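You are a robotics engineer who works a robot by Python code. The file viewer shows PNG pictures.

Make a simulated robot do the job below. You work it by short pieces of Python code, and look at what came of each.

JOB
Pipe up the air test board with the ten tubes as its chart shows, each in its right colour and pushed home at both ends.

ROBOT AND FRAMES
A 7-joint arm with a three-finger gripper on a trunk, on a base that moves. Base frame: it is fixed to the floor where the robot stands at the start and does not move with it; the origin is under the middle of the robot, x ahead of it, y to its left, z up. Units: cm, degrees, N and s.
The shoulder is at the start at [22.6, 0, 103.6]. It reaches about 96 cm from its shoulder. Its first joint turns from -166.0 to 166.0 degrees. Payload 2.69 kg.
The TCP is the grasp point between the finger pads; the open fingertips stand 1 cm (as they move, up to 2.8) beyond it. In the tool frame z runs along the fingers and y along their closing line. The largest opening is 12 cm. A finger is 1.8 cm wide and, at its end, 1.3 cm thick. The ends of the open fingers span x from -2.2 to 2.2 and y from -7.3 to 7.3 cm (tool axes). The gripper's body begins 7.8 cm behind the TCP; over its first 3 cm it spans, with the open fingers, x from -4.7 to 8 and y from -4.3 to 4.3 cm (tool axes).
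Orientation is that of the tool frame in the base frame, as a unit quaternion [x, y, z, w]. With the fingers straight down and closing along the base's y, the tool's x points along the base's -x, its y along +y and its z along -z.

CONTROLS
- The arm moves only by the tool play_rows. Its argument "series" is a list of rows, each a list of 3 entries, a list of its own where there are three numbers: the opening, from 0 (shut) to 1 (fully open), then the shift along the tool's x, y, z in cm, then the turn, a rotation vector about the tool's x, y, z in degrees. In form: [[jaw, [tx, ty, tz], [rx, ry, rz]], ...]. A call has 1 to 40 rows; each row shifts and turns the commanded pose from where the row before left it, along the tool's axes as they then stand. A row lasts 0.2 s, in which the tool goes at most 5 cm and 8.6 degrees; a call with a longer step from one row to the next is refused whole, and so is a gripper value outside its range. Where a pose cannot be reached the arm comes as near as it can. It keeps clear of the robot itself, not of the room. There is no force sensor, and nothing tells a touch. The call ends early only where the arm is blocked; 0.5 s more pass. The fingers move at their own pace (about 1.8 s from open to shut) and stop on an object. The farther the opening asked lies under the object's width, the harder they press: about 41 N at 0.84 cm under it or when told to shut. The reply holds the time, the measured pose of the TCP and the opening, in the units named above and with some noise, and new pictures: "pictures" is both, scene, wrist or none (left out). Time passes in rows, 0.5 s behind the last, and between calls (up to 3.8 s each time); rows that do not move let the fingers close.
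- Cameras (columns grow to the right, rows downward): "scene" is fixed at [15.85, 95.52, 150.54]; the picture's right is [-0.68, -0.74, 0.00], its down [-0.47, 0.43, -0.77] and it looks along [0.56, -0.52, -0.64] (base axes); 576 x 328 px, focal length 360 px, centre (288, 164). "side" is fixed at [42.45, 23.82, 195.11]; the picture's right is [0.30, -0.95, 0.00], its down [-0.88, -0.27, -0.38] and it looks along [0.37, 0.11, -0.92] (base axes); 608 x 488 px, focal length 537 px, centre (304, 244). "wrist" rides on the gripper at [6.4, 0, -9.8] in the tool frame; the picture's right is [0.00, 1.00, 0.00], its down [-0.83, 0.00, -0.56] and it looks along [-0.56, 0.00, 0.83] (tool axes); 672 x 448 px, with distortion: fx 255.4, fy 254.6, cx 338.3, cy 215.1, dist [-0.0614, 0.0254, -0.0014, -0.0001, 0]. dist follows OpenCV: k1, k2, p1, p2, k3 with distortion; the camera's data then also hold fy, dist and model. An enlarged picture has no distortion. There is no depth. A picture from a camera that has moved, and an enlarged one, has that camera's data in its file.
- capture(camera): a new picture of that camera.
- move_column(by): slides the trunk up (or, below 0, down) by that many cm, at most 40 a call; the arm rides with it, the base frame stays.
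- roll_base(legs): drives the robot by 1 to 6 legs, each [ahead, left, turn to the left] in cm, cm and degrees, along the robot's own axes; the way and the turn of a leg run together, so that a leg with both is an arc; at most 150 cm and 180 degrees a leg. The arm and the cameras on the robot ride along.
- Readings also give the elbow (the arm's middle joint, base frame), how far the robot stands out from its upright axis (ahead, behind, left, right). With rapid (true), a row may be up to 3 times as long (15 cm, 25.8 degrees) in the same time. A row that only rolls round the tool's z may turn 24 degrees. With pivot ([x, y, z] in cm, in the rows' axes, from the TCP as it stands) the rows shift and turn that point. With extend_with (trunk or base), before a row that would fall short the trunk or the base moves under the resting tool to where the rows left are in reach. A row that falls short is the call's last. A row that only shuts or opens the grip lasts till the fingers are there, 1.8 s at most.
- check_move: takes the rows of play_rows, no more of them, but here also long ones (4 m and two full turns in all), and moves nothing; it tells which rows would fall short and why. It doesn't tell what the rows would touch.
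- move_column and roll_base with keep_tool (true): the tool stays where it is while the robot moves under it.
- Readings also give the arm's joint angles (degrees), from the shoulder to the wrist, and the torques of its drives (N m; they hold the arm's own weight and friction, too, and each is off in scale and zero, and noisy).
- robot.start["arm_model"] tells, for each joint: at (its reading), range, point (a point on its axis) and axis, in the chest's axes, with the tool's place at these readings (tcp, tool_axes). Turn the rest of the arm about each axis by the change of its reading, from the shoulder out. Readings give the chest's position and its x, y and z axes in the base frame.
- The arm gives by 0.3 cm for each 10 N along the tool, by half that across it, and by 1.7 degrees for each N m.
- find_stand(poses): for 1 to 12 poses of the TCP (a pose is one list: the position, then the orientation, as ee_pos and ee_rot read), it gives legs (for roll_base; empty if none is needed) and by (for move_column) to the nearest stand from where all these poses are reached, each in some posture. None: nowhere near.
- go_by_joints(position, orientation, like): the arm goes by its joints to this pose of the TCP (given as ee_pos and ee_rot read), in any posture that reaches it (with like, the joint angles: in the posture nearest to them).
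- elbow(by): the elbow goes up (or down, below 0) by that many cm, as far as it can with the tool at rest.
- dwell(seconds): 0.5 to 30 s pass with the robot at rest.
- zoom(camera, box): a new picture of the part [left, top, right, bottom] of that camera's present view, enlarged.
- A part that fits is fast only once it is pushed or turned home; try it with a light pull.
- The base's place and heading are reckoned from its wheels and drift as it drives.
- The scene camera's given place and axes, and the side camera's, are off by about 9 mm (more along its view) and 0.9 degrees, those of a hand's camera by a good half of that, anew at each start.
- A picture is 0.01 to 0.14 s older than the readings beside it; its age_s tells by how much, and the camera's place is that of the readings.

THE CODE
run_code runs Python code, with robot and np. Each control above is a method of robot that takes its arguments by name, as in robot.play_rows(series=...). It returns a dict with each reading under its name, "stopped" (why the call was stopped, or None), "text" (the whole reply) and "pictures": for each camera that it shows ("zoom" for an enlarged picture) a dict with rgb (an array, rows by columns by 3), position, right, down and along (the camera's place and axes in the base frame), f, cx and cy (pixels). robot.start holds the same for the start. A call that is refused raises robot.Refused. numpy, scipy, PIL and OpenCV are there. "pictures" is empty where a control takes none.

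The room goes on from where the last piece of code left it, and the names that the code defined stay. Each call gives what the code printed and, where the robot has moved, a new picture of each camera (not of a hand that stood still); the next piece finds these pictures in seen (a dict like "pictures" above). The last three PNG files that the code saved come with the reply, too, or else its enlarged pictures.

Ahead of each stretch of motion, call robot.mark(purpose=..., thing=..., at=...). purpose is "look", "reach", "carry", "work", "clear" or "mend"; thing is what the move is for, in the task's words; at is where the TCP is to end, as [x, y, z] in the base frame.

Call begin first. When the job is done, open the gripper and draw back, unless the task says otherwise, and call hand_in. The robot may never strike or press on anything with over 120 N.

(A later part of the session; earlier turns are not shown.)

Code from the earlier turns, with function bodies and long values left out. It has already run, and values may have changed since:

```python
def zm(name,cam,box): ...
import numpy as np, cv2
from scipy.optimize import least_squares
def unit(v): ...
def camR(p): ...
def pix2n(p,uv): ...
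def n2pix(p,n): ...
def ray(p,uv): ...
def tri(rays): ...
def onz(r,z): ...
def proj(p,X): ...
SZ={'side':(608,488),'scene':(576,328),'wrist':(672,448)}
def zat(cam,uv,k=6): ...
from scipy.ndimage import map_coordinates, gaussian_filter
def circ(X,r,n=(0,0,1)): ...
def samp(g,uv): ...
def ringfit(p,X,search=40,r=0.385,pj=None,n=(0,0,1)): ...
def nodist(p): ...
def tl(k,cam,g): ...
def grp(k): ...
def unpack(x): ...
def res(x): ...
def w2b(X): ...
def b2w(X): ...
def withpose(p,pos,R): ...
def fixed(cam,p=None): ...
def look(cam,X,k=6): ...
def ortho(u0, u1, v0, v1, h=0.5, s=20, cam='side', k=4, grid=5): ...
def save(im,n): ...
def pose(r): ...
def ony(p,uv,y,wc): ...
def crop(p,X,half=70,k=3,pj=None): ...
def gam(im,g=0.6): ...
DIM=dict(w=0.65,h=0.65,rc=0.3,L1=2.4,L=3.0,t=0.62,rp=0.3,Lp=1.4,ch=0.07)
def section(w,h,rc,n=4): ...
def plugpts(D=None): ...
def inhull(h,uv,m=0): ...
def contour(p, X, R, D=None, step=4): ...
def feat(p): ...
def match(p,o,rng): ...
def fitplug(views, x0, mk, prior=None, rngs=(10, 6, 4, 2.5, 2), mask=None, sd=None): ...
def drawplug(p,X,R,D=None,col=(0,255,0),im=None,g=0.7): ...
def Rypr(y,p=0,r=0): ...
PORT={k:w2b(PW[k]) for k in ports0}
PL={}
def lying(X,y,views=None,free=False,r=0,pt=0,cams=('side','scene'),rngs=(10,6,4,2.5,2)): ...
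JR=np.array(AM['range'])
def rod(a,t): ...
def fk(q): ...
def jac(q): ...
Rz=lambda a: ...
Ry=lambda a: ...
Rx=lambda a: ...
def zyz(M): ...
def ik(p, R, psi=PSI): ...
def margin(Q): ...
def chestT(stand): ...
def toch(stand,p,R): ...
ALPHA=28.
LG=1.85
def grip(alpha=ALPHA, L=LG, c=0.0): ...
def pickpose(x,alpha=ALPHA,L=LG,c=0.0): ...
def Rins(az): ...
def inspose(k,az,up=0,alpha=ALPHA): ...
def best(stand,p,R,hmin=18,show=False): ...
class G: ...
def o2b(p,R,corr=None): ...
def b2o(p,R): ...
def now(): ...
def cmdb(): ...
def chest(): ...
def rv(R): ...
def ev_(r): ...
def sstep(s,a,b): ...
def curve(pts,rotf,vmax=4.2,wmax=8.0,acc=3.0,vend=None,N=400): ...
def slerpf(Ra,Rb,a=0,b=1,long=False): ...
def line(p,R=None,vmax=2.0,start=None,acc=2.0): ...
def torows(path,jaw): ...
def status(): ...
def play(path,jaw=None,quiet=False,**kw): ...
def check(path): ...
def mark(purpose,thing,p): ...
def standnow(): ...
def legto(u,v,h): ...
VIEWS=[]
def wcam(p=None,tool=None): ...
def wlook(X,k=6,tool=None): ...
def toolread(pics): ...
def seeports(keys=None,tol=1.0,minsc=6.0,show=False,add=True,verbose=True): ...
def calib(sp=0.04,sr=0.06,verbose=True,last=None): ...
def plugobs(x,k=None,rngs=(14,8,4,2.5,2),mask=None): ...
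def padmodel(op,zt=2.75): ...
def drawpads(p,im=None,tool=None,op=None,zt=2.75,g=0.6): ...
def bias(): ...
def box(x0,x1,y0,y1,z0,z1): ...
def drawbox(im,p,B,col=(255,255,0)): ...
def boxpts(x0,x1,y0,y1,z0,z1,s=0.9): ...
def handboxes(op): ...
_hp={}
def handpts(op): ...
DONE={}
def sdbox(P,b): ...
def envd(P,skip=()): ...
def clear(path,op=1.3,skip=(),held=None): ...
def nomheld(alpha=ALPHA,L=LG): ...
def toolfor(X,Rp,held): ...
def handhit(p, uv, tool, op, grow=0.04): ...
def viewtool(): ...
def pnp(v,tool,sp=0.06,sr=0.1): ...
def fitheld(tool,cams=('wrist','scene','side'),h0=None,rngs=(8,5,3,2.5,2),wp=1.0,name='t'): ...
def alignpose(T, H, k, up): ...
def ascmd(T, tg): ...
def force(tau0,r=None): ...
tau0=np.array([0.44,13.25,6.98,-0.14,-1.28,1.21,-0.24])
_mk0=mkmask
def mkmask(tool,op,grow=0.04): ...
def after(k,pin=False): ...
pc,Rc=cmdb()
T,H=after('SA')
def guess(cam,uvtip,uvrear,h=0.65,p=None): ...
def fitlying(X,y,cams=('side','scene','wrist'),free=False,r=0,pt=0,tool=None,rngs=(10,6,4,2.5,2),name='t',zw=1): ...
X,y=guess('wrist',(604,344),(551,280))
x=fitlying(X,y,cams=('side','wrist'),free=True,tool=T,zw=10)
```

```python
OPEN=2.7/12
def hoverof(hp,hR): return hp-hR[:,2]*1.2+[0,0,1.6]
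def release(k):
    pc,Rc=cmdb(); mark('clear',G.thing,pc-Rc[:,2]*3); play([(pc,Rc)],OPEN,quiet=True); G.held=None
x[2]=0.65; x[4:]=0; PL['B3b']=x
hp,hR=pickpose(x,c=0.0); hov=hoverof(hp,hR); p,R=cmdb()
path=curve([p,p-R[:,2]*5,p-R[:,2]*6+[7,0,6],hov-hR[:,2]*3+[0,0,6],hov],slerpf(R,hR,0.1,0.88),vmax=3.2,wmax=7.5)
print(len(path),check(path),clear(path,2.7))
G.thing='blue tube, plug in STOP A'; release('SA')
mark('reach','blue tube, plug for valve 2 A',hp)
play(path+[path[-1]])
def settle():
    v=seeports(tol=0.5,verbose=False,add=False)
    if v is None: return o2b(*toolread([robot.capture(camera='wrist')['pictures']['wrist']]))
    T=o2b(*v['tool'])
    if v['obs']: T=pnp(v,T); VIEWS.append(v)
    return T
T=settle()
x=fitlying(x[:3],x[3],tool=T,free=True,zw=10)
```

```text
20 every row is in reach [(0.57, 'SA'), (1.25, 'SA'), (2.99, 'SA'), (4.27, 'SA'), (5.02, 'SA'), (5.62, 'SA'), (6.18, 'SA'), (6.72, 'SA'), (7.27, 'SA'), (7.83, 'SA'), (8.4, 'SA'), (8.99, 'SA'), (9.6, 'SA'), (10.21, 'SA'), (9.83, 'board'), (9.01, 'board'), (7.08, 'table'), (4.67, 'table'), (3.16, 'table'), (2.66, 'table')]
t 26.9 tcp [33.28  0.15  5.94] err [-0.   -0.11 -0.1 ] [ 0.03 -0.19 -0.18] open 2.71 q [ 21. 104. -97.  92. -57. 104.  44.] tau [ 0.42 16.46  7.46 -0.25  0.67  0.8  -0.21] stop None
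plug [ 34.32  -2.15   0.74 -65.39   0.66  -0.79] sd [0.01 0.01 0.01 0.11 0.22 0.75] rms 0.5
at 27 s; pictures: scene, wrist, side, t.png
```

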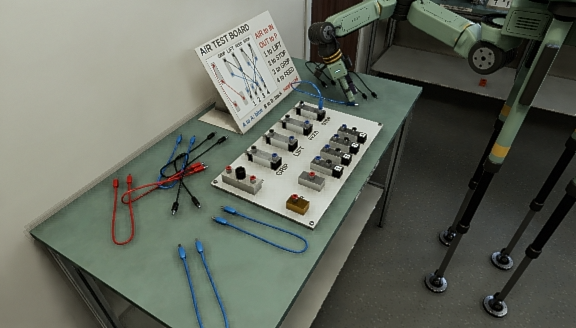

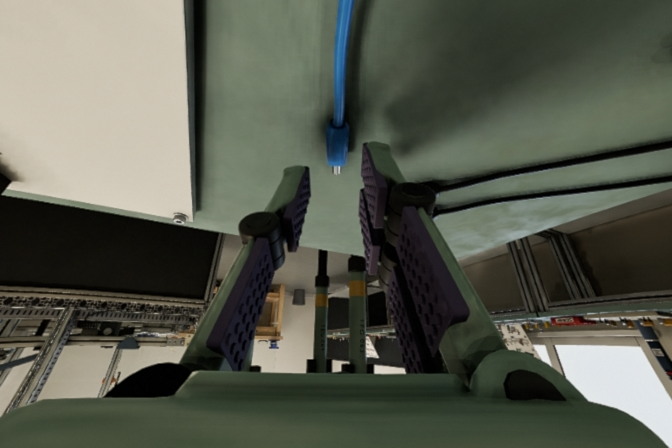

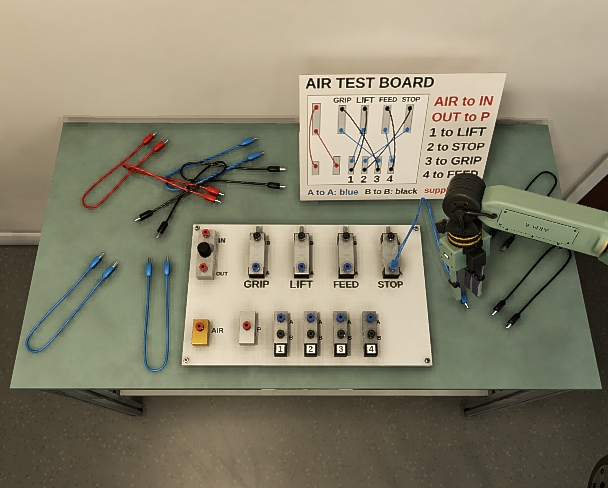

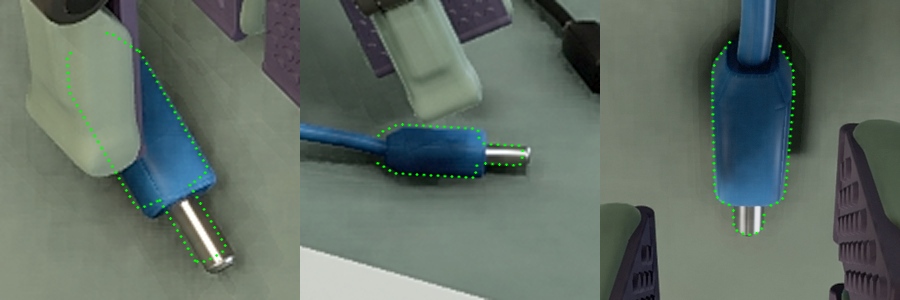

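```python
def fitplug(views,x0,mk,prior=None,rngs=(10,6,4,2.5,2),mask=None):
    x=np.array(x0,float)
    def off(p,x): return p['off'](x) if 'off' in p else 0
    for rng in rngs:
        X,R,D=mk(x); M=[]
        for p in views:
            Xp=X-off(p,x); o=contour(p,Xp,R,D,step=4*p.get('rs',1)); H,W=p['rgb'].shape[:2]
            o=o[(o[:,4]>3)&(o[:,4]<W-4)&(o[:,5]>3)&(o[:,5]<H-4)]
            if mask is not None and len(o): o=o[mask(p,o,Xp,R)]
            if len(o)==0: continue
            d,w=match(p,o,rng*p.get('rs',1)); M.append((p,o,o[:,4:6]+d[:,None]*o[:,6:8],w))
        def rs(x):
            X,R,D=mk(x); parts=plugpts(D); r=[]; al=np.vstack(parts[:2])@R.T+X
            for p,o,t,w in M:
                of=np.where(o[:,0]==0,0,len(parts[0])); uv=proj(p,al-off(p,x))
                q=uv[(o[:,1]+of).astype(int)]*(1-o[:,3:4])+uv[(o[:,2]+of).astype(int)]*o[:,3:4]
                r.append(((q-t)*o[:,6:8]).sum(1)*w/p.get('rs',1))
            r=np.concatenate(r); c=max(0.5,rng/4); r=np.sign(r)*c*np.sqrt(np.log1p((r/c)**2))
            return np.r_[r,prior(x)] if prior else r
        s=least_squares(rs,x,x_scale='jac',max_nfev=20); x=s.x
    fitplug.sd=np.sqrt(np.diag(np.linalg.pinv(s.jac.T@s.jac))); fitplug.rms=np.sqrt(np.mean(s.fun**2))
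    return x
def fitlying(X,y,cams=('side','scene','wrist'),free=False,r=0,pt=0,tool=None,rngs=(10,6,4,2.5,2),name='t',zw=1):
    tool=tool or now(); X=np.array(X,float); c=X-Rypr(y,pt)[:,0]*.8; V=[]
    for k in cams:
        if k=='wrist':
            w=wcam(tool=tool); q=(c-w['position'])@camR(w); z=wlook(c,float(np.clip(q[2]/4.5,2,6)),tool); z['rs']=1.5; z['off']=lambda x:x[6:9]
        else: z=look(k,c)
        V.append(z)
    mk=lambda x:(x[:3],Rypr(*x[3:6]),DIM); x0=np.r_[X,y,pt,r,0,0,0]
    w=np.r_[[0,0,zw,0,.05,.05] if free else [0,0,100,0,5,5],10,10,14]; G.usepin=True
    x=fitplug(V,x0,mk,prior=lambda x:(x-x0)*w,rngs=rngs,mask=mkmask(tool,G.last['opening']))
    print('plug',x[:6],'hand off',x[6:],'sd',fitplug.sd[:6]*.5,'rms',round(fitplug.rms,2)); c=x[:3]-Rypr(*x[3:6])[:,0]*.8
    G.V=V; G.T=(tool[0]+x[6:],tool[1])
    save(np.hstack([drawplug(crop(v,c,150,1),x[:3]-x[6:],*mk(x)[1:]) if k=='wrist' else drawplug(crop(v,c,75,2),*mk(x)) for k,v in zip(cams,V)]),name)
    return x[:6]
x=fitlying(PL['B3b'][:3],PL['B3b'][3],tool=T); print(T[0],G.T[0],now()[0],cmdb()[0])
```

```text
plug [ 34.5   -2.31   0.65 -65.39  -0.04   0.01] hand off [ 0.14 -0.07 -0.01] sd [0.01 0.01 0.   0.13 0.09 0.1 ] rms 0.46
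[33.18  0.19  5.85] [33.32  0.12  5.84] [33.28  0.15  5.94] [33.28  0.26  6.04]
at 27 s; pictures: t.png
```

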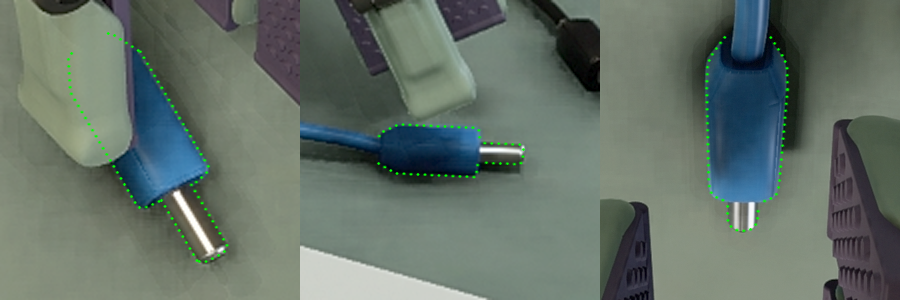

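```python
ZT=2.8; _hp.clear()
def grasp(x,alpha=ALPHA,L=LG,c=-0.07,jaw=0.55/12):
    hp,hR=pickpose(x,alpha,L,c); tg,tR=ascmd(G.T,(hp,hR)); p,R=cmdb()
    path=curve([p,tg-hR[:,2]*0.2+[0,0,0.9],tg],slerpf(R,tR),vmax=0.9,acc=2)
    mark('reach',G.thing,hp); play(path,quiet=True); play([path[-1]],jaw)
    G.held=nomheld(alpha,L)
    tp,tR=now(); c=tp+tR@(G.held[0]-G.held[1][:,0]*.8); save(gam(wlook(c,5)['rgb']),'g')
G.thing='blue tube, plug for valve 2 A'
for az in (90,100,105,110): print(az,clear([toolfor(PORT['2A'],Rins(az),nomheld())],skip=('2A',)))
grasp(x)
assert 1.1<G.last['opening']<1.5
gp,gR=toolfor(PORT['2A']+[0,0,2.3],Rins(103),G.held); p,R=cmdb()
path=curve([p,p+[0,-1,11],(p+gp)/2+[0,-5,11],gp+[0,0,6],gp],slerpf(R,gR,0.08,0.85),vmax=3.2,wmax=7.5)
print(len(path),check(path),min(clear(path[1:],held=G.held)))
```

```text
90 [(-0.02, '2B')]
100 [(0.45, 'v0')]
105 [(0.45, 'v0')]
110 [(0.45, 'v0')]
t 29.4 tcp [33.43 -0.01  3.7 ] err [-0.05  0.02  0.06] [ 0.2  -0.09  0.18] open 1.32 q [ 22. 103. -98.  93. -58. 101.  44.] tau [ 0.18 16.21  7.69 -0.1   0.79  0.91 -0.16] stop None
23 every row is in reach (0.92, '2A')
at 30 s; pictures: scene, wrist, side, g.png
```

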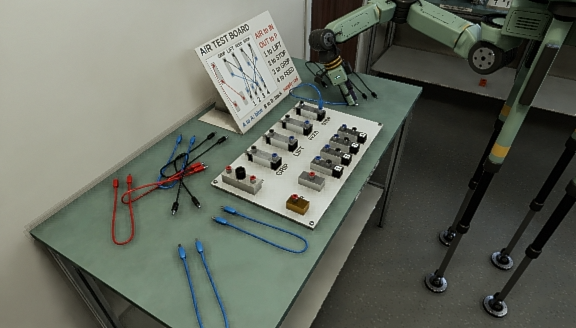

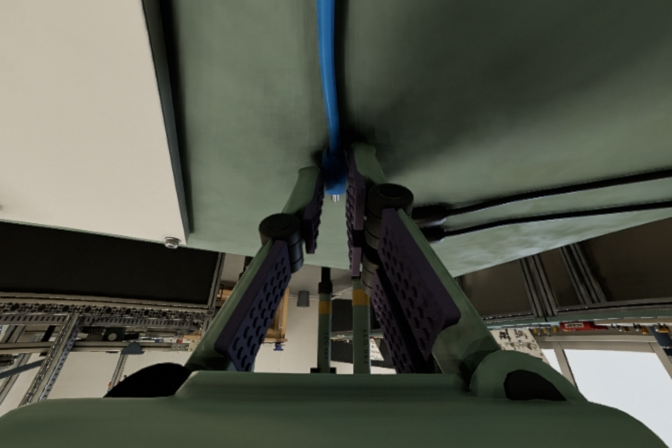

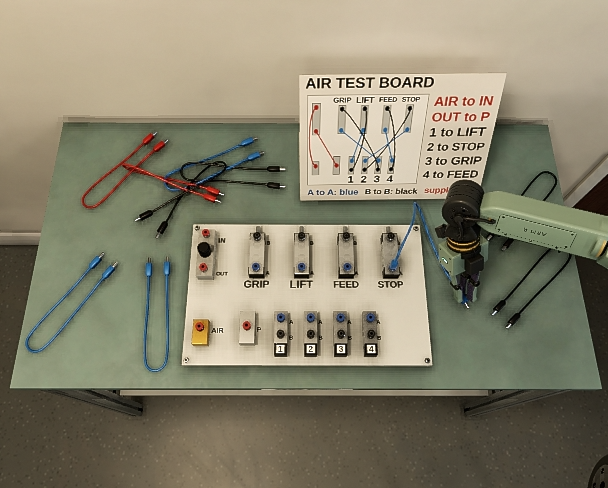

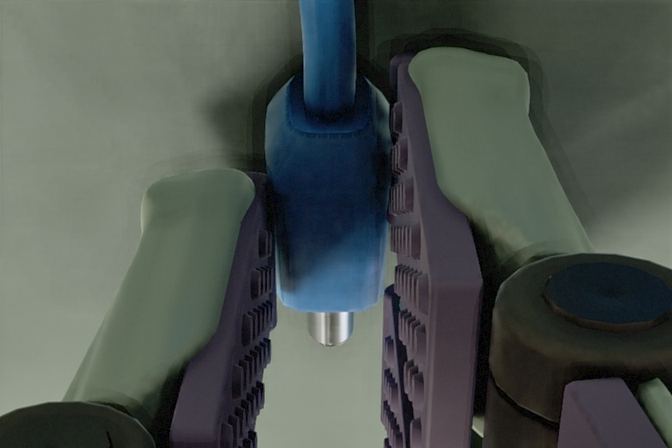

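```python
def survey(k,cams=('wrist','scene','side'),pin=True,h0=None,rngs=(8,5,3,2.5,2),add=True):
    G.usepin=pin
    v=seeports(tol=0.45,verbose=False,add=False,keys=[q for q in PORT if q not in DONE]); T=o2b(*v['tool']); print(v['keys'])
    if v['obs']:
        T=pnp(v,T)
        if add and pin: VIEWS.append(v)
    H=fitheld(T,cams,h0,rngs); G.usepin=True
    X=T[0]+T[1]@H[0]; d=T[1]@H[1][:,0]; print('face',X-PORT[k],'tip',X+d*1.38-PORT[k],'dir',d,'true-cmd',T[0]-cmdb()[0])
    G.T=T; G.H=H; return T,H
mark('carry','blue tube, plug to valve 2 A',gp)
play(path+[path[-1]]); G.tau0=np.array(G.last['joint torques'])
T,H=survey('2A')
def overview(c=(8,0,8),k=2.2):
    save(gam(look('scene',np.array(c,float),k)['rgb'],.8),'v1'); save(gam(look('side',np.array(c,float),k)['rgb'],.9),'v2')
overview()
```

```text
t 34.5 tcp [ 1.16 -9.59  9.85] err [-0.17 -0.02 -0.07] [-0.11  0.1  -0.27] open 1.32 q [ -24.  110. -105.  112. -130.  103.  122.] tau [ 0.08 15.55  7.3  -0.77 -1.27  1.15 -0.27] stop None
['IN', 'OUT', 'GB', 'GA', 'LB', 'LA', 'FB', 'FA', 'SB', 'AIR', 'P', '1A', '1B', '2B', '3A', '4A', '4B']
pnp [-0.05  0.09  0.09  0.06  0.08 -0.07] res 0.005435483426982962
held [-0.04 -0.07  0.1   0.65 -0.56  0.35] sd [0.01 0.   0.01 0.63 0.16 0.1 ] rms 0.46
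face [-0.12 -0.16  2.17] tip [-0.11 -0.17  0.79] dir [ 0.01 -0.01 -1.  ] true-cmd [-0.07 -0.05 -0.17]
at 35 s; pictures: scene, wrist, side, t.png, v1.png, v2.png
```

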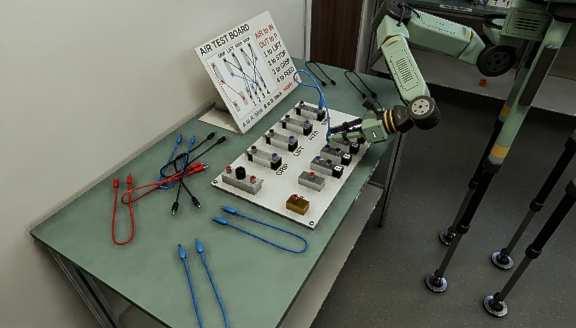

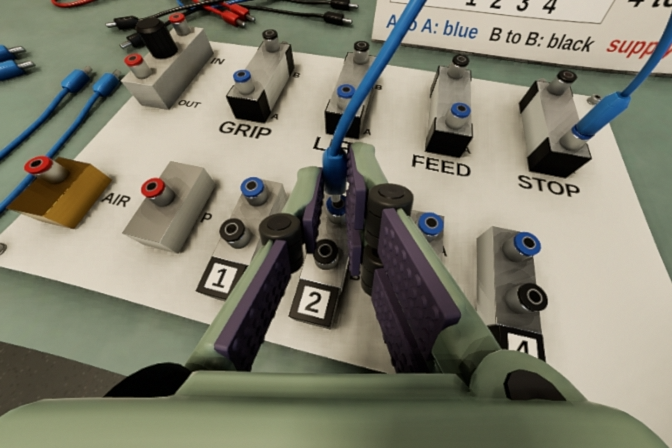

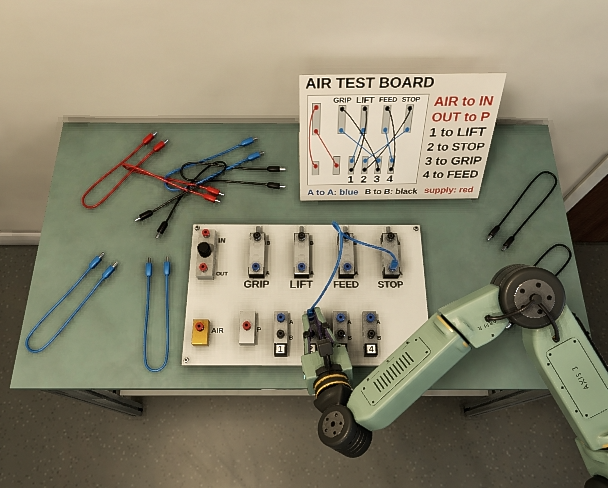

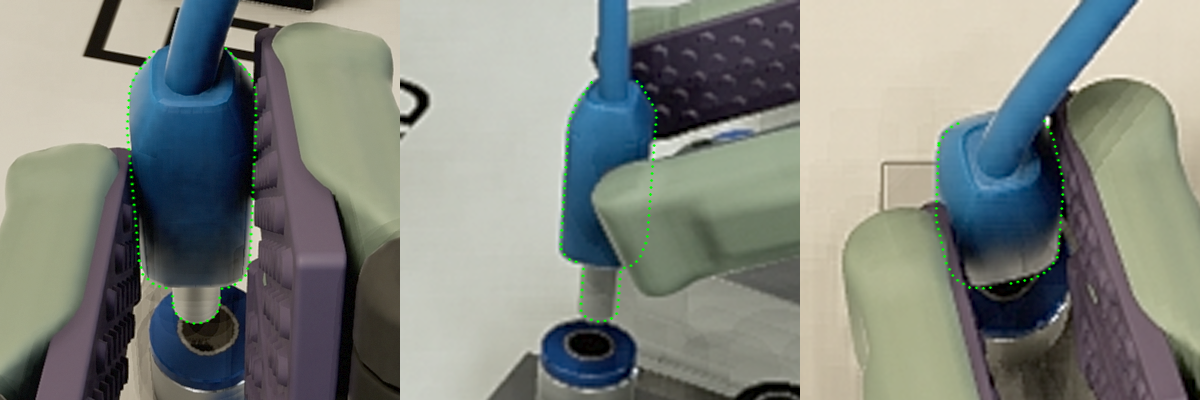

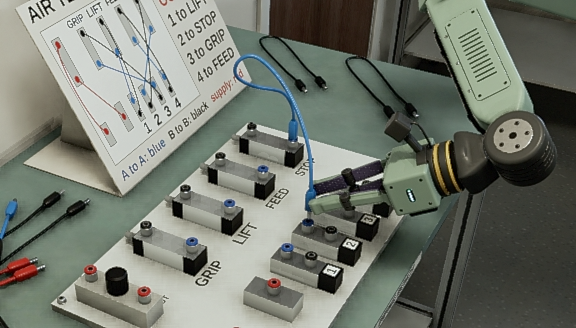

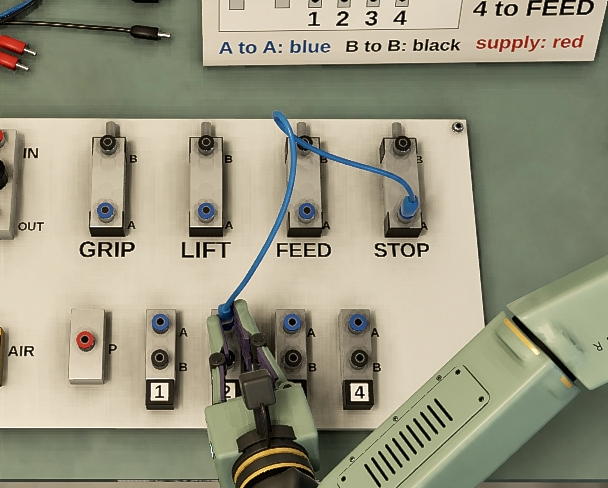

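```python
def insert(k,over=0.9):
    T,H=G.T,G.H; G.held=H
    al=alignpose(T,H,k,0); a=ascmd(T,alignpose(T,H,k,1.62)); b=ascmd(T,alignpose(T,H,k,0.15)); c=ascmd(T,alignpose(T,H,k,-over))
    mark('work',G.thing,al[0])
    play(line(*a,vmax=0.3,acc=1)+line(*b,vmax=0.35,start=a,acc=1.5),quiet=True)
    e=now()[0][2]-al[0][2]; print('stage1 face',round(e,2),'F',force(G.tau0))
    if e>1.1:
        print('NOT ENTERED'); return False
    play(line(*c,vmax=0.35,acc=1),quiet=True); e=now()[0][2]-al[0][2]; print('stage2 face',round(e,2),'F',force(G.tau0))
    G.al=al; G.zero=ascmd(T,al)
    return True
def tug(k,cams=('wrist','scene','side')):
    play(line(G.zero[0]+[0,0,0.3],vmax=0.6,acc=1),quiet=True); print('pull F',force(G.tau0),'face by reading',round(now()[0][2]-G.al[0][2],2))
    T,H=survey(k,cams,pin=False); f=(T[0]+T[1]@H[0]-PORT[k])[2]
    return f
if insert('2A'): f=tug('2A')
```

```text
stage1 face 0.66 F [-2.68 -0.5   7.93]
stage2 face 0.11 F [-1.11  0.14 17.85]
pull F [ 0.12 -1.66 39.19] face by reading -0.69
['OUT', 'GB', 'GA', 'LB', 'LA', 'FB', 'FA', 'SB', 'P', '1A', '1B', '3A', '3B', '4A', '4B']
pnp [-0.03  0.09  0.03 -0.04  0.04 -0.09] res 0.00477373516845459
held [-0.34  0.01  0.06 -0.3  -3.32  0.14] sd [0.01 0.01 0.01 0.63 0.4  0.2 ] rms 0.54
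face [ 0.02 -0.1  -0.37] tip [ 0.01 -0.12 -1.75] dir [-0.   -0.02 -1.  ] true-cmd [-0.16 -0.3   1.79]
at 39 s; pictures: scene, wrist, side, t.png
```

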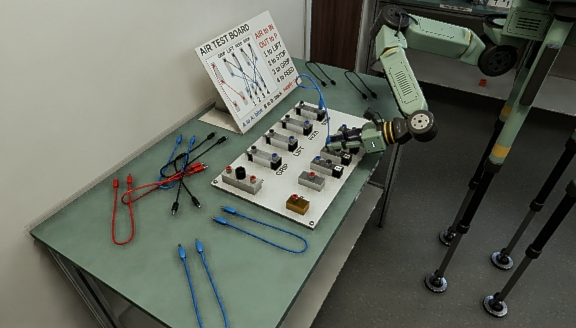

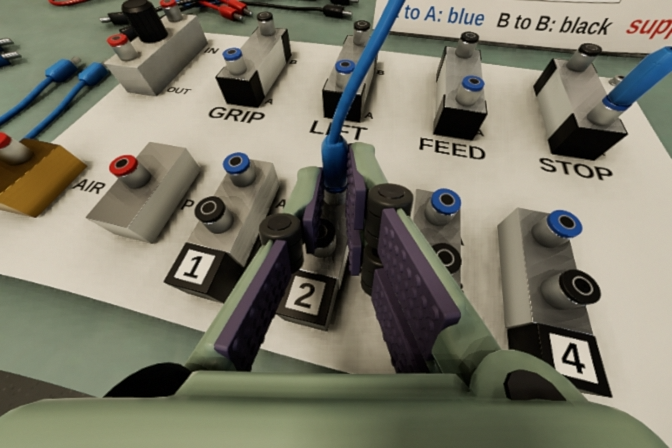

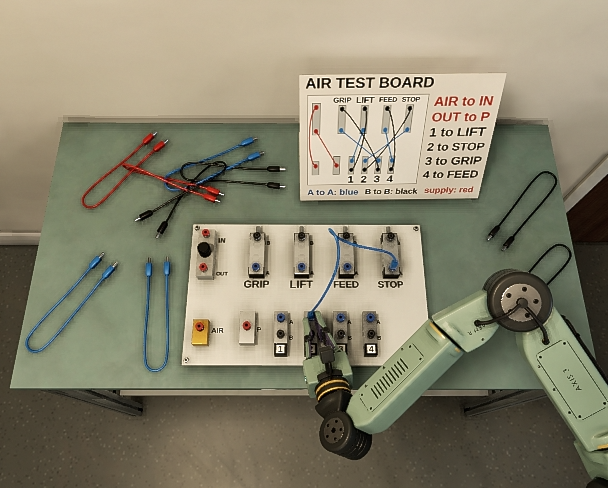

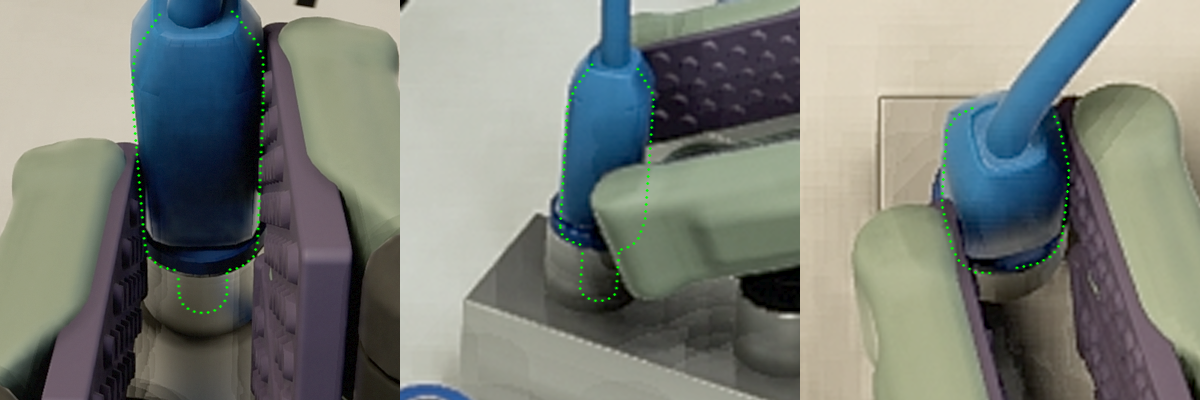

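```python
def insert(k,over=0.9):
    T,H=G.T,G.H; G.held=H
    al=alignpose(T,H,k,0); G.al=al; G.zero=ascmd(T,al)
    up=lambda h:(G.zero[0]+[0,0,h],G.zero[1]); a,b,c=up(1.62),up(0.15),up(-over)
    mark('work',G.thing,al[0])
    play(line(*a,vmax=0.3,acc=1)+line(*b,vmax=0.35,start=a,acc=1.5),quiet=True)
    e=now()[0][2]-al[0][2]; print('stage1 face',round(e,2),'F',force(G.tau0))
    if e>1.1:
        print('NOT ENTERED'); return False
    play(line(*c,vmax=0.35,acc=1),quiet=True); e=now()[0][2]-al[0][2]; print('stage2 face',round(e,2),'F',force(G.tau0))
    return True
pc,Rc=cmdb(); mark('mend','blue tube, plug in valve 2 A',pc+[0,0,2.2])
play(line(pc+[0,0,2.25],vmax=0.7,acc=1)); print(force(G.tau0))
h0=(G.held[0]-G.held[1][:,0]*0.72,G.held[1])
T,H=survey('2A',pin=False,h0=h0)
```

```text
t 40.6 tcp [ 1.34 -9.57  7.08] err [-0.25 -0.28 -0.11] [-0.34  0.47  0.41] open 1.28 q [ -24.  107. -108.  112. -133.  102.  124.] tau [ 3.48 17.87  6.87 -0.54 -0.9   3.56 -0.35] stop None
[-8.97 -0.   -5.58]
['OUT', 'GA', 'LB', 'LA', 'FB', 'FA', 'SB', 'P', '1A', '1B', '3A', '3B', '4A', '4B']
pnp [-0.02  0.17  0.   -0.05  0.11 -0.05] res 0.005839025988948959
held [-0.01  0.01 -0.01 -0.12 -0.71  0.45] sd [0.01 0.01 0.01 0.55 0.31 0.16] rms 0.48
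face [ 0.02 -0.05  0.03] tip [ 0.03 -0.07 -1.35] dir [ 0.   -0.02 -1.  ] true-cmd [-0.16 -0.24 -0.32]
at 41 s; pictures: scene, wrist, side, t.png
```

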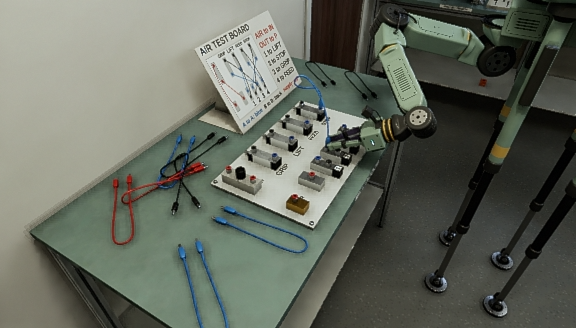

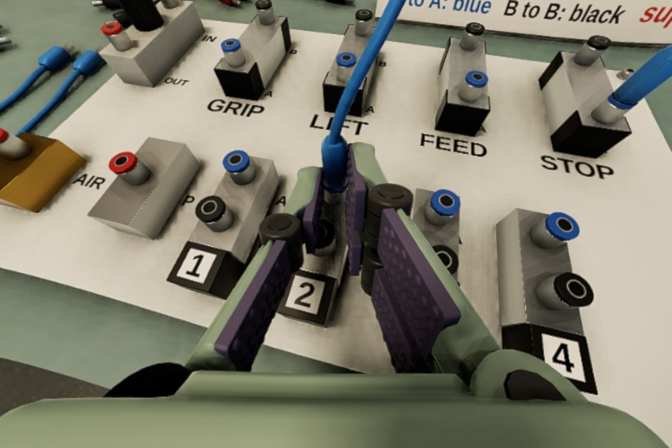

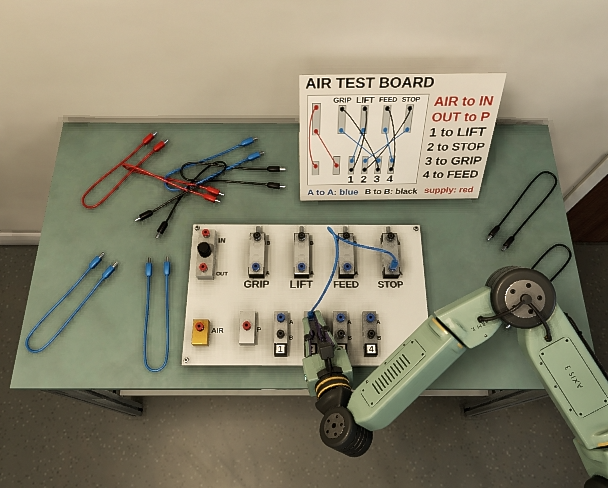

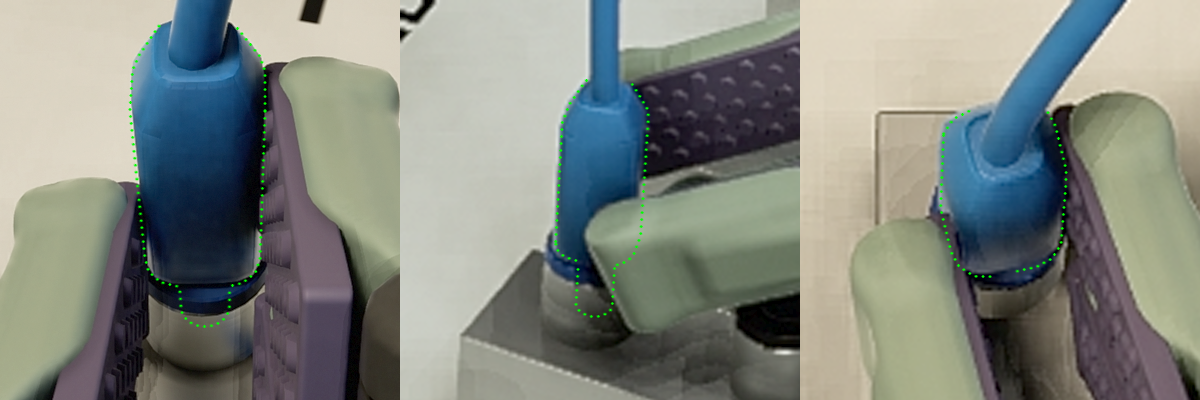

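```python
from scipy.ndimage import distance_transform_edt as edt, maximum_filter
DONE['2A']='B3b'; TUBES={}; TL=44.0
def mosaic(cam,box,k=3):
    # one big enlarged picture of a box of a fixed camera
    W,H=SZ[cam]; l,t,r,b=[int(x) for x in box]; base=fixed(cam); out=np.zeros(((b-t)*k,(r-l)*k,3),np.uint8)
    q=dict(base); q['f']=base['f']*k; q['cx']=(base['cx']-l+0.5)*k-0.5; q['cy']=(base['cy']-t+0.5)*k-0.5
    U,V=np.meshgrid(np.arange(out.shape[1]),np.arange(out.shape[0])); nx=(U-q['cx'])/q['f']; ny=(V-q['cy'])/q['f']
    for a in np.arange(l,r,W/k-4):
        for c in np.arange(t,b,H/k-4):
            z=zat(cam,(a+W/k/2-2,c+H/k/2-2),k); x=(nx*z['f']+z['cx']).astype(np.float32); y=(ny*z['f']+z['cy']).astype(np.float32)
            m=(x>=0)&(x<=W-1)&(y>=0)&(y<=H-1); out[m]=cv2.remap(z['rgb'],x,y,cv2.INTER_LINEAR)[m]
    q['rgb']=out; q.pop('_f',None); return q
def mosaics():
    G.M={'side':mosaic('side',(30,100,600,400)),'scene':mosaic('scene',(60,30,440,320),4)}; return G.M
def colmask(p,col):
    f=gaussian_filter(p['rgb'].astype(float),(.7,.7,0)); r,g,b=f[...,0],f[...,1],f[...,2]
    if col=='B': return ((b-r)/(b+r+10)>0.28)&(b>g*1.12)
    if col=='R': return (r-g)/(r+g+10)>0.35
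    l=gaussian_filter(f.max(2),.8).astype(np.float32); cl=cv2.morphologyEx(l,cv2.MORPH_CLOSE,cv2.getStructuringElement(cv2.MORPH_ELLIPSE,(17,17)))
    return (l<0.55*cl)&(l<85)&~colmask(p,'B')
def dmap(p,col,others=()):
    m=colmask(p,col)
    m=cv2.morphologyEx(m.astype(np.uint8),cv2.MORPH_CLOSE,np.ones((3,3),np.uint8))
    for P in others: cv2.polylines(m,[proj(p,P).round().astype(np.int32)],False,0,11)
    return gaussian_filter(edt(m==0)-edt(m>0)*0.5+1.5,1.0).clip(0)
def resample(P,n):
    L=np.r_[0,np.cumsum(np.linalg.norm(np.diff(P,axis=0),axis=1))]; s=np.linspace(0,L[-1],n)
    return np.stack([np.interp(s,L,P[:,i]) for i in range(3)],1)
def relax(P,ends,views,iters=(30,15,8,4),wb=1.2):
    n=len(P); ds=TL/(n-1); I=np.eye(n); D2=np.diff(I,2,axis=0); D3=np.diff(I,3,axis=0); D1=np.diff(I,axis=0)
    fix=[(0,ends[0][0]),(n-1,ends[1][0])]; 
    for c in iters:
        for it in range(10):
            A=[np.kron(D2,np.eye(3))*wb,np.kron(D3,np.eye(3))*wb*2.5]; b=[-(D2@P).ravel()*wb,-(D3@P).ravel()*wb*2.5]
            e=D1@P; l=np.linalg.norm(e,axis=1); A.append((D1[:,:,None]*(e/l[:,None])[:,None,:]).reshape(n-1,-1)*8); b.append((ds-l)*8)
            for i,X,w in [(0,ends[0][0],20),(n-1,ends[1][0],20),(1,ends[0][0]+ends[0][1]*ds,3),(n-2,ends[1][0]+ends[1][1]*ds,3)]:
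                A.append(np.kron(I[i],np.eye(3))*w); b.append((X-P[i])*w)
            cost=0
            for p,D in views:
                f=lambda Q:samp(D,proj(p,Q)); d=f(P); g=np.stack([(f(P+0.03*v)-f(P-0.03*v))/0.06 for v in np.eye(3)],1)
                w=1/np.sqrt(1+(d/c)**2)/14*np.exp(-0.5*(d/(3*c))**2); A.append((I[:,:,None]*g[:,None,:]).reshape(n,-1)*w[:,None]); b.append(-d*w); cost+=np.minimum(d,8).sum()
            A.append(np.eye(3*n)*0.25); b.append(np.zeros(3*n)); A=np.vstack(A); b=np.concatenate(b)
            P=P+np.linalg.solve(A.T@A,A.T@b).reshape(n,3); P[:,2]=np.maximum(P[:,2],0.25)
    return P,cost/n+((D2@P)**2).sum()*0.3
def portend(k): return PORT[k]+[0,0,3.0],np.array([0,0,1.])
def plugend(x): d=Rypr(*x[3:6])[:,0]; return x[:3]-3*d,-d
def trace(name,col,ends,via=None,n=36,tries=24,seed=0,excl=True):
    oth=[P for k,P in TUBES.items() if k!=name and k[0]==col] if excl else []
    views=[(p,dmap(p,col,oth)) for p in G.M.values()]; rng=np.random.default_rng(seed); res=[]
    (a,ta),(b,tb)=ends; inits=[]
    if name in TUBES and via is None: inits.append(resample(TUBES[name],n))
    for i in range(tries if via is None else 1):
        if via is None:
            h=np.sqrt(max(TL**2*0.8-np.sum((a-b)**2),20))/2; e=unit(b-a); s=unit(np.cross(e,[0,0,1])); an=rng.uniform(-1.6,1.6)
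            m=(a+b)/2+h*(np.cos(an)*np.cross(s,e)+np.sin(an)*s)+e*rng.normal()*3; tw=rng.uniform(-np.pi,np.pi); w=(np.cos(tw)*e+np.sin(tw)*np.cross(e,unit(m-(a+b)/2)))*2.5
            pts=[m-w,m+w]
        else: pts=via
        inits.append(resample(np.array([a,a+ta*3,*pts,b+tb*3,b],float),n))
    for P in inits: res.append(relax(P,ends,views,iters=(20,10,5,3) if via is None else (12,6,3)))
    res.sort(key=lambda r:r[1]); TUBES[name]=res[0][0]; P=res[0][0]; print(name,'cost',[round(r[1],2) for r in res[:4]],'top',P[P[:,2].argmax()])
    return P
def showtubes(c=(0,2,8),half=(330,260),name='tb'):
    out=[]
    for p in G.M.values():
        im=gam(p['rgb'],.85).copy()
        for k,P in TUBES.items():
            for q in proj(p,P): cv2.circle(im,tuple(q.round().astype(int)),2,(0,255,0) if k[0]=='K' else (255,255,0),-1)
        u,v=proj(p,c)[0].astype(int); im=cv2.copyMakeBorder(im,600,600,600,600,0); out.append(im[v+600-half[1]:v+600+half[1],u+600-half[0]:u+600+half[0]])
    save(np.hstack(out),name)
import time; t0=time.time()
mosaics(); P=trace('B3','B',(portend('SA'),portend('2A'))); print(time.time()-t0); print(P[::3]); showtubes((8,2,10))
```

```text
B3 cost [np.float64(4.88), np.float64(4.89), np.float64(4.91), np.float64(6.04)] top [ 2.23  0.74 23.92]
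14.182353258132935
[[18.4   4.23  8.66]
 [17.22  4.3  12.16]
 [14.59  4.25 14.84]
 [11.68  3.98 17.23]
 [ 8.88  3.76 19.74]
 [ 6.06  3.27 22.17]
 [ 3.13  1.6  23.76]
 [ 0.72 -1.21 23.57]
 [-0.54 -3.96 21.42]
 [-0.63 -5.7  18.11]
 [-0.03 -6.47 14.47]
 [ 0.57 -6.74 10.76]]
at 41 s; pictures: tb.png
```

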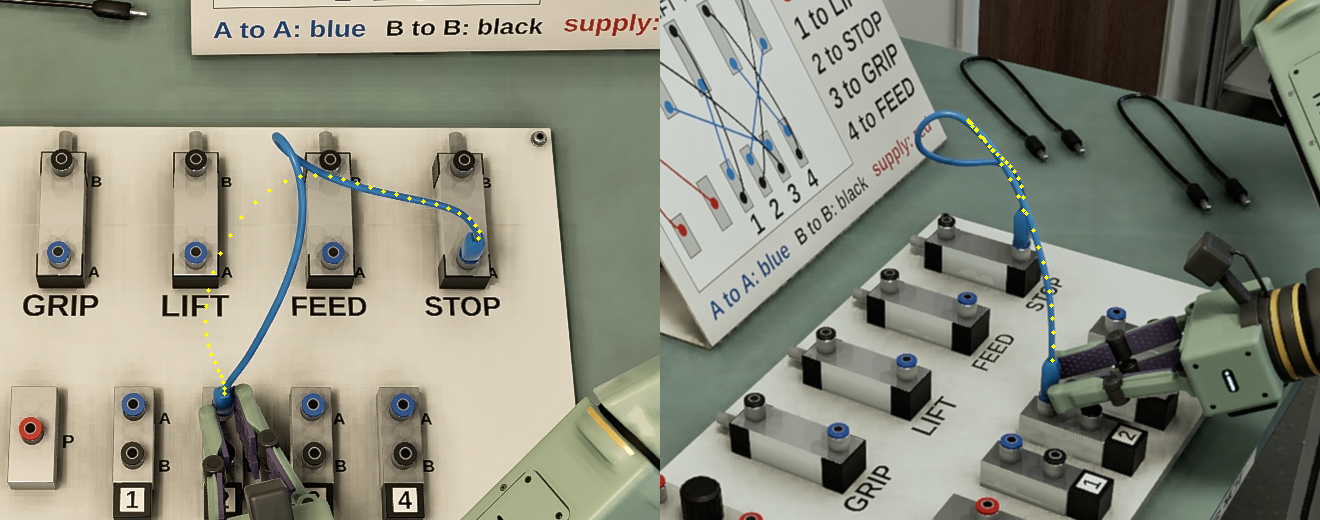

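```python
def showtubes(c=(0,2,8),half=(330,260),name='tb',draw=True,zoom=1):
    out=[]; G.off={}; G.half=half
    for cam,p in G.M.items():
        im=gam(p['rgb'],.85).copy()
        for k,P in (TUBES.items() if draw else ()):
            for q in proj(p,P): cv2.circle(im,tuple(q.round().astype(int)),2,(0,255,0) if k[0]=='K' else (255,255,0),-1)
        u,v=proj(p,c)[0].astype(int); im=cv2.copyMakeBorder(im,600,600,600,600,0); out.append(im[v+600-half[1]:v+600+half[1],u+600-half[0]:u+600+half[0]])
        G.off[cam]=np.array([u-half[0]-(0 if cam=='side' else 2*half[0]),v-half[1]])
    save(np.hstack(out),name)
def pt3(a,b):
    X,e=tri([ray(G.M['side'],np.array(a)+G.off['side']),ray(G.M['scene'],np.array(b)+G.off['scene'])]); print(X,round(e[0],2)); return X
def along(a,poly):
    # side pixel a, matched on a polyline picked in the scene picture
    Q=resample(np.c_[poly,np.zeros(len(poly))],200)[:,:2]; r=ray(G.M['side'],np.array(a)+G.off['side'])
    c=[tri([r,ray(G.M['scene'],q+G.off['scene'])]) for q in Q]; X,e=min(c,key=lambda c:c[1][0]); print(X,round(e[0],2)); return X
showtubes((8,2,10))
leg1=[(1020,200),(1000,162),(950,162),(918,140)]; leg2=[(918,140),(945,116),(975,125),(1010,170),(1040,260),(1052,350)]
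via=[along(a,leg1) for a in [(440,205),(340,185),(290,165)]]+[along(a,leg2) for a in [(280,135),(300,190),(290,270)]]
P=trace('B3','B',(portend('SA'),portend('2A')),via=via); print(P[::3]); showtubes((8,2,10))
```

```text
[15.05  4.6  13.85] 0.0
[ 8.01  4.39 17.81] 0.0
[ 4.68  4.93 19.82] 0.0
[ 4.05  6.4  20.91] 0.1
[ 5.07  2.14 22.47] 0.01
[ 4.63 -1.58 18.31] 0.0
B3 cost [np.float64(6.1)] top [ 4.73  3.63 22.99]
[[18.4   4.23  8.66]
 [17.24  4.29 12.15]
 [14.41  5.01 14.46]
 [11.25  6.51 15.84]
 [ 8.27  7.85 17.67]
 [ 5.92  7.51 20.49]
 [ 4.82  4.85 22.74]
 [ 4.77  1.19 22.54]
 [ 4.57 -1.68 20.18]
 [ 3.63 -3.63 17.11]
 [ 2.25 -5.31 14.03]
 [ 0.99 -6.54 10.72]]
at 41 s; pictures: tb.png
```

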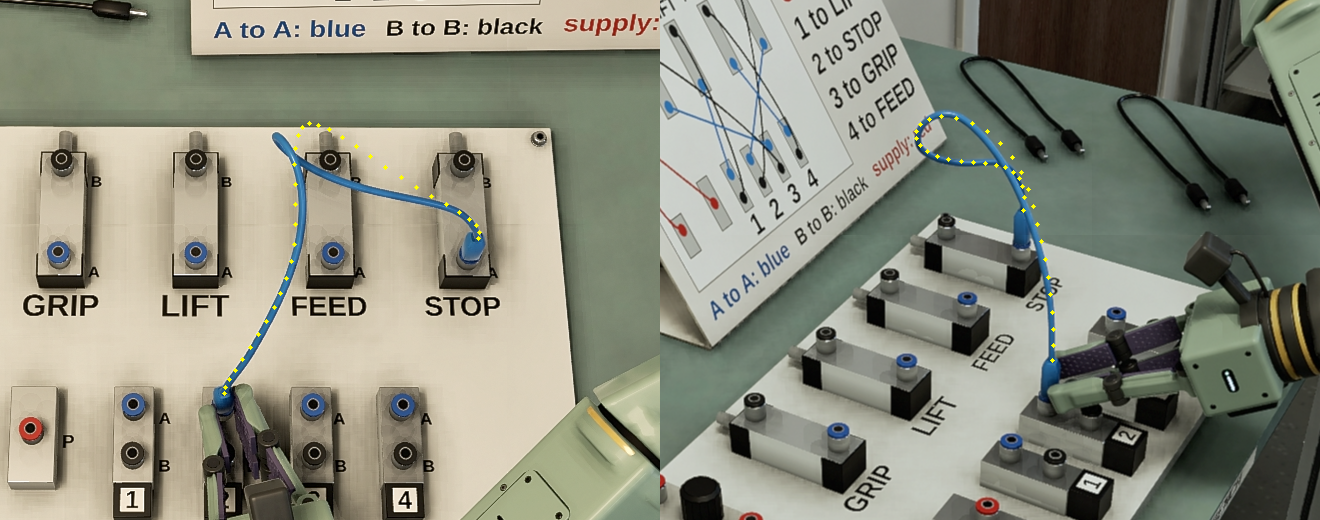

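```python
_relax=relax
def relax(P,ends,views,iters=(30,15,8,4),wb=0.25): return _relax(P,ends,views,iters,wb)
TUBES.pop('B3'); t0=time.time()
P=trace('B3','B',(portend('SA'),portend('2A')),tries=16); print(time.time()-t0); print(P[::3]); showtubes((8,2,10))
from scipy.spatial import cKDTree
def tubeclear(path,op=1.3,skip=(),held=None):
    H=handpts(op); out=[]
    T={k:cKDTree(resample(P,90)) for k,P in TUBES.items() if k not in skip}
    for p,R in path:
        Q=H@R.T+p; d={k:t.query(Q)[0].min()-0.25 for k,t in T.items()}; k=min(d,key=d.get); out.append((round(float(d[k]),1),k))
    return out
def simarm(path,q=None):
    # damped least squares tracking, as a guess of the robot's own choice
    q=np.array(G.last['joint angles']) if q is None else q.copy(); c,Rc=chest(); out=[]
    for p,R in path:
        pt,Rt=Rc.T@(p-c),Rc.T@R
        for it in range(6):
            pp,RR,P_,J=jac(q); e=np.r_[pt-pp,np.radians(rv(Rt@RR.T))*20]; J=J.copy(); J[3:]*=20
            w=np.clip(np.minimum(q-JR[:,0],JR[:,1]-q)/20,0.03,1)
            q=np.clip(q+np.degrees(w*(J.T@np.linalg.solve((J*w)@J.T+np.eye(6)*0.5,e))),JR[:,0],JR[:,1])
        out.append(q.copy())
    return np.array(out)
def armpts(q):
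    c,Rc=chest(); p,R,P_,A=fk(q); return np.vstack([np.linspace(P_[1],P_[3],8),np.linspace(P_[3],P_[5],12)])@Rc.T+c
def report(path,op=1.3,held=None,skip=(),tskip=(),q=None,chk=True):
    Q=simarm(path,q); e=clear(path,op,skip,held); t=tubeclear(path,op,tskip); A=[armpts(x) for x in Q]
    TP=cKDTree(np.vstack(list(TUBES.values())))
    print('rows',len(path),check(path) if chk else ''); print(' env',' '.join('%.1f%s'%(a,b if a<2 else '') for a,b in e)); print(' tubes',' '.join('%.1f%s'%(a,b if a<2 else '') for a,b in t))
    print(' arm to tubes',round(min(TP.query(a)[0].min() for a in A)-4.5,1),'env',min((envd(a)[0]-5,envd(a)[1]) for a in A),'margin',margin(Q).min().round(0),'q end',Q[-1].round(0)); return Q[-1]
hp,hR=pickpose(PL['K2a']); hov=hoverof(hp,hR); p,R=cmdb()
path=curve([p,p-R[:,2]*5+[0,0,1],p+[12,-8,10],hov+[-6,-12,12],hov-hR[:,2]*3+[0,0,4],hov],slerpf(R,hR,0.12,0.9),vmax=4.2,wmax=7.8)
q=report(path,2.7)
for az in (170,180,190,200):
    gp,gR=toolfor(PORT['FB']+[0,0,2.3],Rins(az),nomheld())
    p2=curve([hp,hp+[0,0,10],gp+[14,1,6],gp+[3,0,3],gp],slerpf(hR,gR,0.05,0.7),vmax=3,wmax=7.8); report(p2,q=q,chk=False,held=nomheld())
```

```text
B3 cost [np.float64(1.84), np.float64(1.84), np.float64(2.59), np.float64(3.54)] top [ 4.51  3.96 23.24]
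1.4922549724578857
[[18.4   4.23  8.66]
 [17.15  4.34 12.1 ]
 [14.37  4.43 14.62]
 [11.07  4.38 16.45]
 [ 7.59  4.91 17.77]
 [ 4.65  6.15 19.7 ]
 [ 4.11  5.11 22.92]
 [ 5.1   1.78 22.25]
 [ 4.96 -0.69 19.42]
 [ 4.   -2.95 16.57]
 [ 2.55 -5.04 13.78]
 [ 0.99 -6.54 10.71]]
rows 25 every row is in reach
 env 0.22A 1.22A 2.5 5.0 6.0 7.0 8.3 9.4 10.4 11.4 11.1 10.8 10.9 11.3 11.9 12.7 13.4 13.0 12.5 11.8 10.7 8.4 5.4 3.4 2.7
 tubes 1.3B3 1.8B3 4.0 6.4 8.4 10.1 11.7 12.3 11.7 11.0 10.5 10.4 10.6 11.2 12.0 12.8 13.9 15.3 17.0 19.0 21.4 24.0 25.3 25.6 25.6
 arm to tubes 19.6 env (11.329999999999998, 'chart') margin 2.0 q end [ 31.  83. -70.  66. -76. 111.  82.]
rows 29 
 env 0.5table 1.9table 4.0 5.5 6.6 7.4 8.0 8.5 8.9 9.2 9.4 9.6 9.8 9.9 10.1 10.0 9.8 9.6 9.3 8.3 7.4 6.4 5.4 4.9 5.0 4.2 2.2 1.2FB 0.9FB
 tubes 25.7 25.3 24.5 23.6 22.7 21.8 21.0 20.2 19.4 18.6 17.8 17.0 16.2 15.4 14.6 13.8 13.0 12.2 11.3 10.4 9.4 8.3 6.9 5.6 4.9 3.5 2.7 1.6B3 1.3B3
 arm to tubes 13.2 env (-0.8399999999999999, 'table') margin 4.0 q end [  20.   58.  -60.  102. -104.   61.  -16.]
rows 29 
 env 0.5table 2.0table 4.0 5.6 6.6 7.4 8.1 8.6 9.0 9.2 9.5 9.7 9.9 10.0 10.2 10.1 9.8 9.6 9.3 8.4 7.5 6.5 5.5 5.0 4.9 4.3 2.2 1.3FB 0.9FB
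 tubes 25.7 25.2 24.4 23.5 22.6 21.8 21.0 20.2 19.4 18.6 17.8 17.0 16.3 15.5 14.8 14.0 13.2 12.4 11.6 10.7 9.7 8.6 7.3 5.9 5.3 4.6 3.9 3.5 3.2
 arm to tubes 14.6 env (-0.5099999999999998, 'table') margin 4.0 q end [ 16.  59. -55.  93. -93.  67. -31.]
rows 30 
 env 0.5table 2.0table 4.0 5.5 6.5 7.3 8.0 8.5 9.0 9.3 9.5 9.7 9.9 10.1 10.2 10.3 10.1 9.8 9.7 9.2 8.3 7.4 6.4 5.5 5.0 4.9 4.3 2.2 1.3FB 0.9FB
 tubes 25.7 25.2 24.5 23.5 22.7 21.9 21.1 20.3 19.6 18.8 18.1 17.4 16.7 16.0 15.3 14.6 13.8 13.1 12.4 11.6 10.7 9.8 8.7 7.4 5.9 5.3 5.5 5.1 5.0 5.0
 arm to tubes 16.0 env (0.7400000000000002, 'table') margin 4.0 q end [ 12.  60. -50.  83. -85.  75. -44.]
rows 31 
 env 0.5table 2.0table 4.0 5.4 6.4 7.2 7.7 8.0 8.5 8.8 9.0 9.5 10.0 10.1 10.3 10.4 10.3 10.1 9.9 9.7 9.0 8.2 7.3 6.4 5.5 5.0 4.9 4.2 2.2 1.3FB 0.9FB
 tubes 25.7 25.2 24.5 23.6 22.7 22.0 21.2 20.4 19.7 19.0 18.3 17.6 17.0 16.3 15.7 15.0 14.4 13.7 13.0 12.3 11.5 10.7 9.8 8.8 7.5 6.0 5.3 5.7 6.0 6.1 6.1
 arm to tubes 16.8 env (2.88, 'table') margin 4.0 q end [  6.  64. -47.  71. -79.  83. -56.]
at 41 s; pictures: scene, wrist, side, tb.png
```

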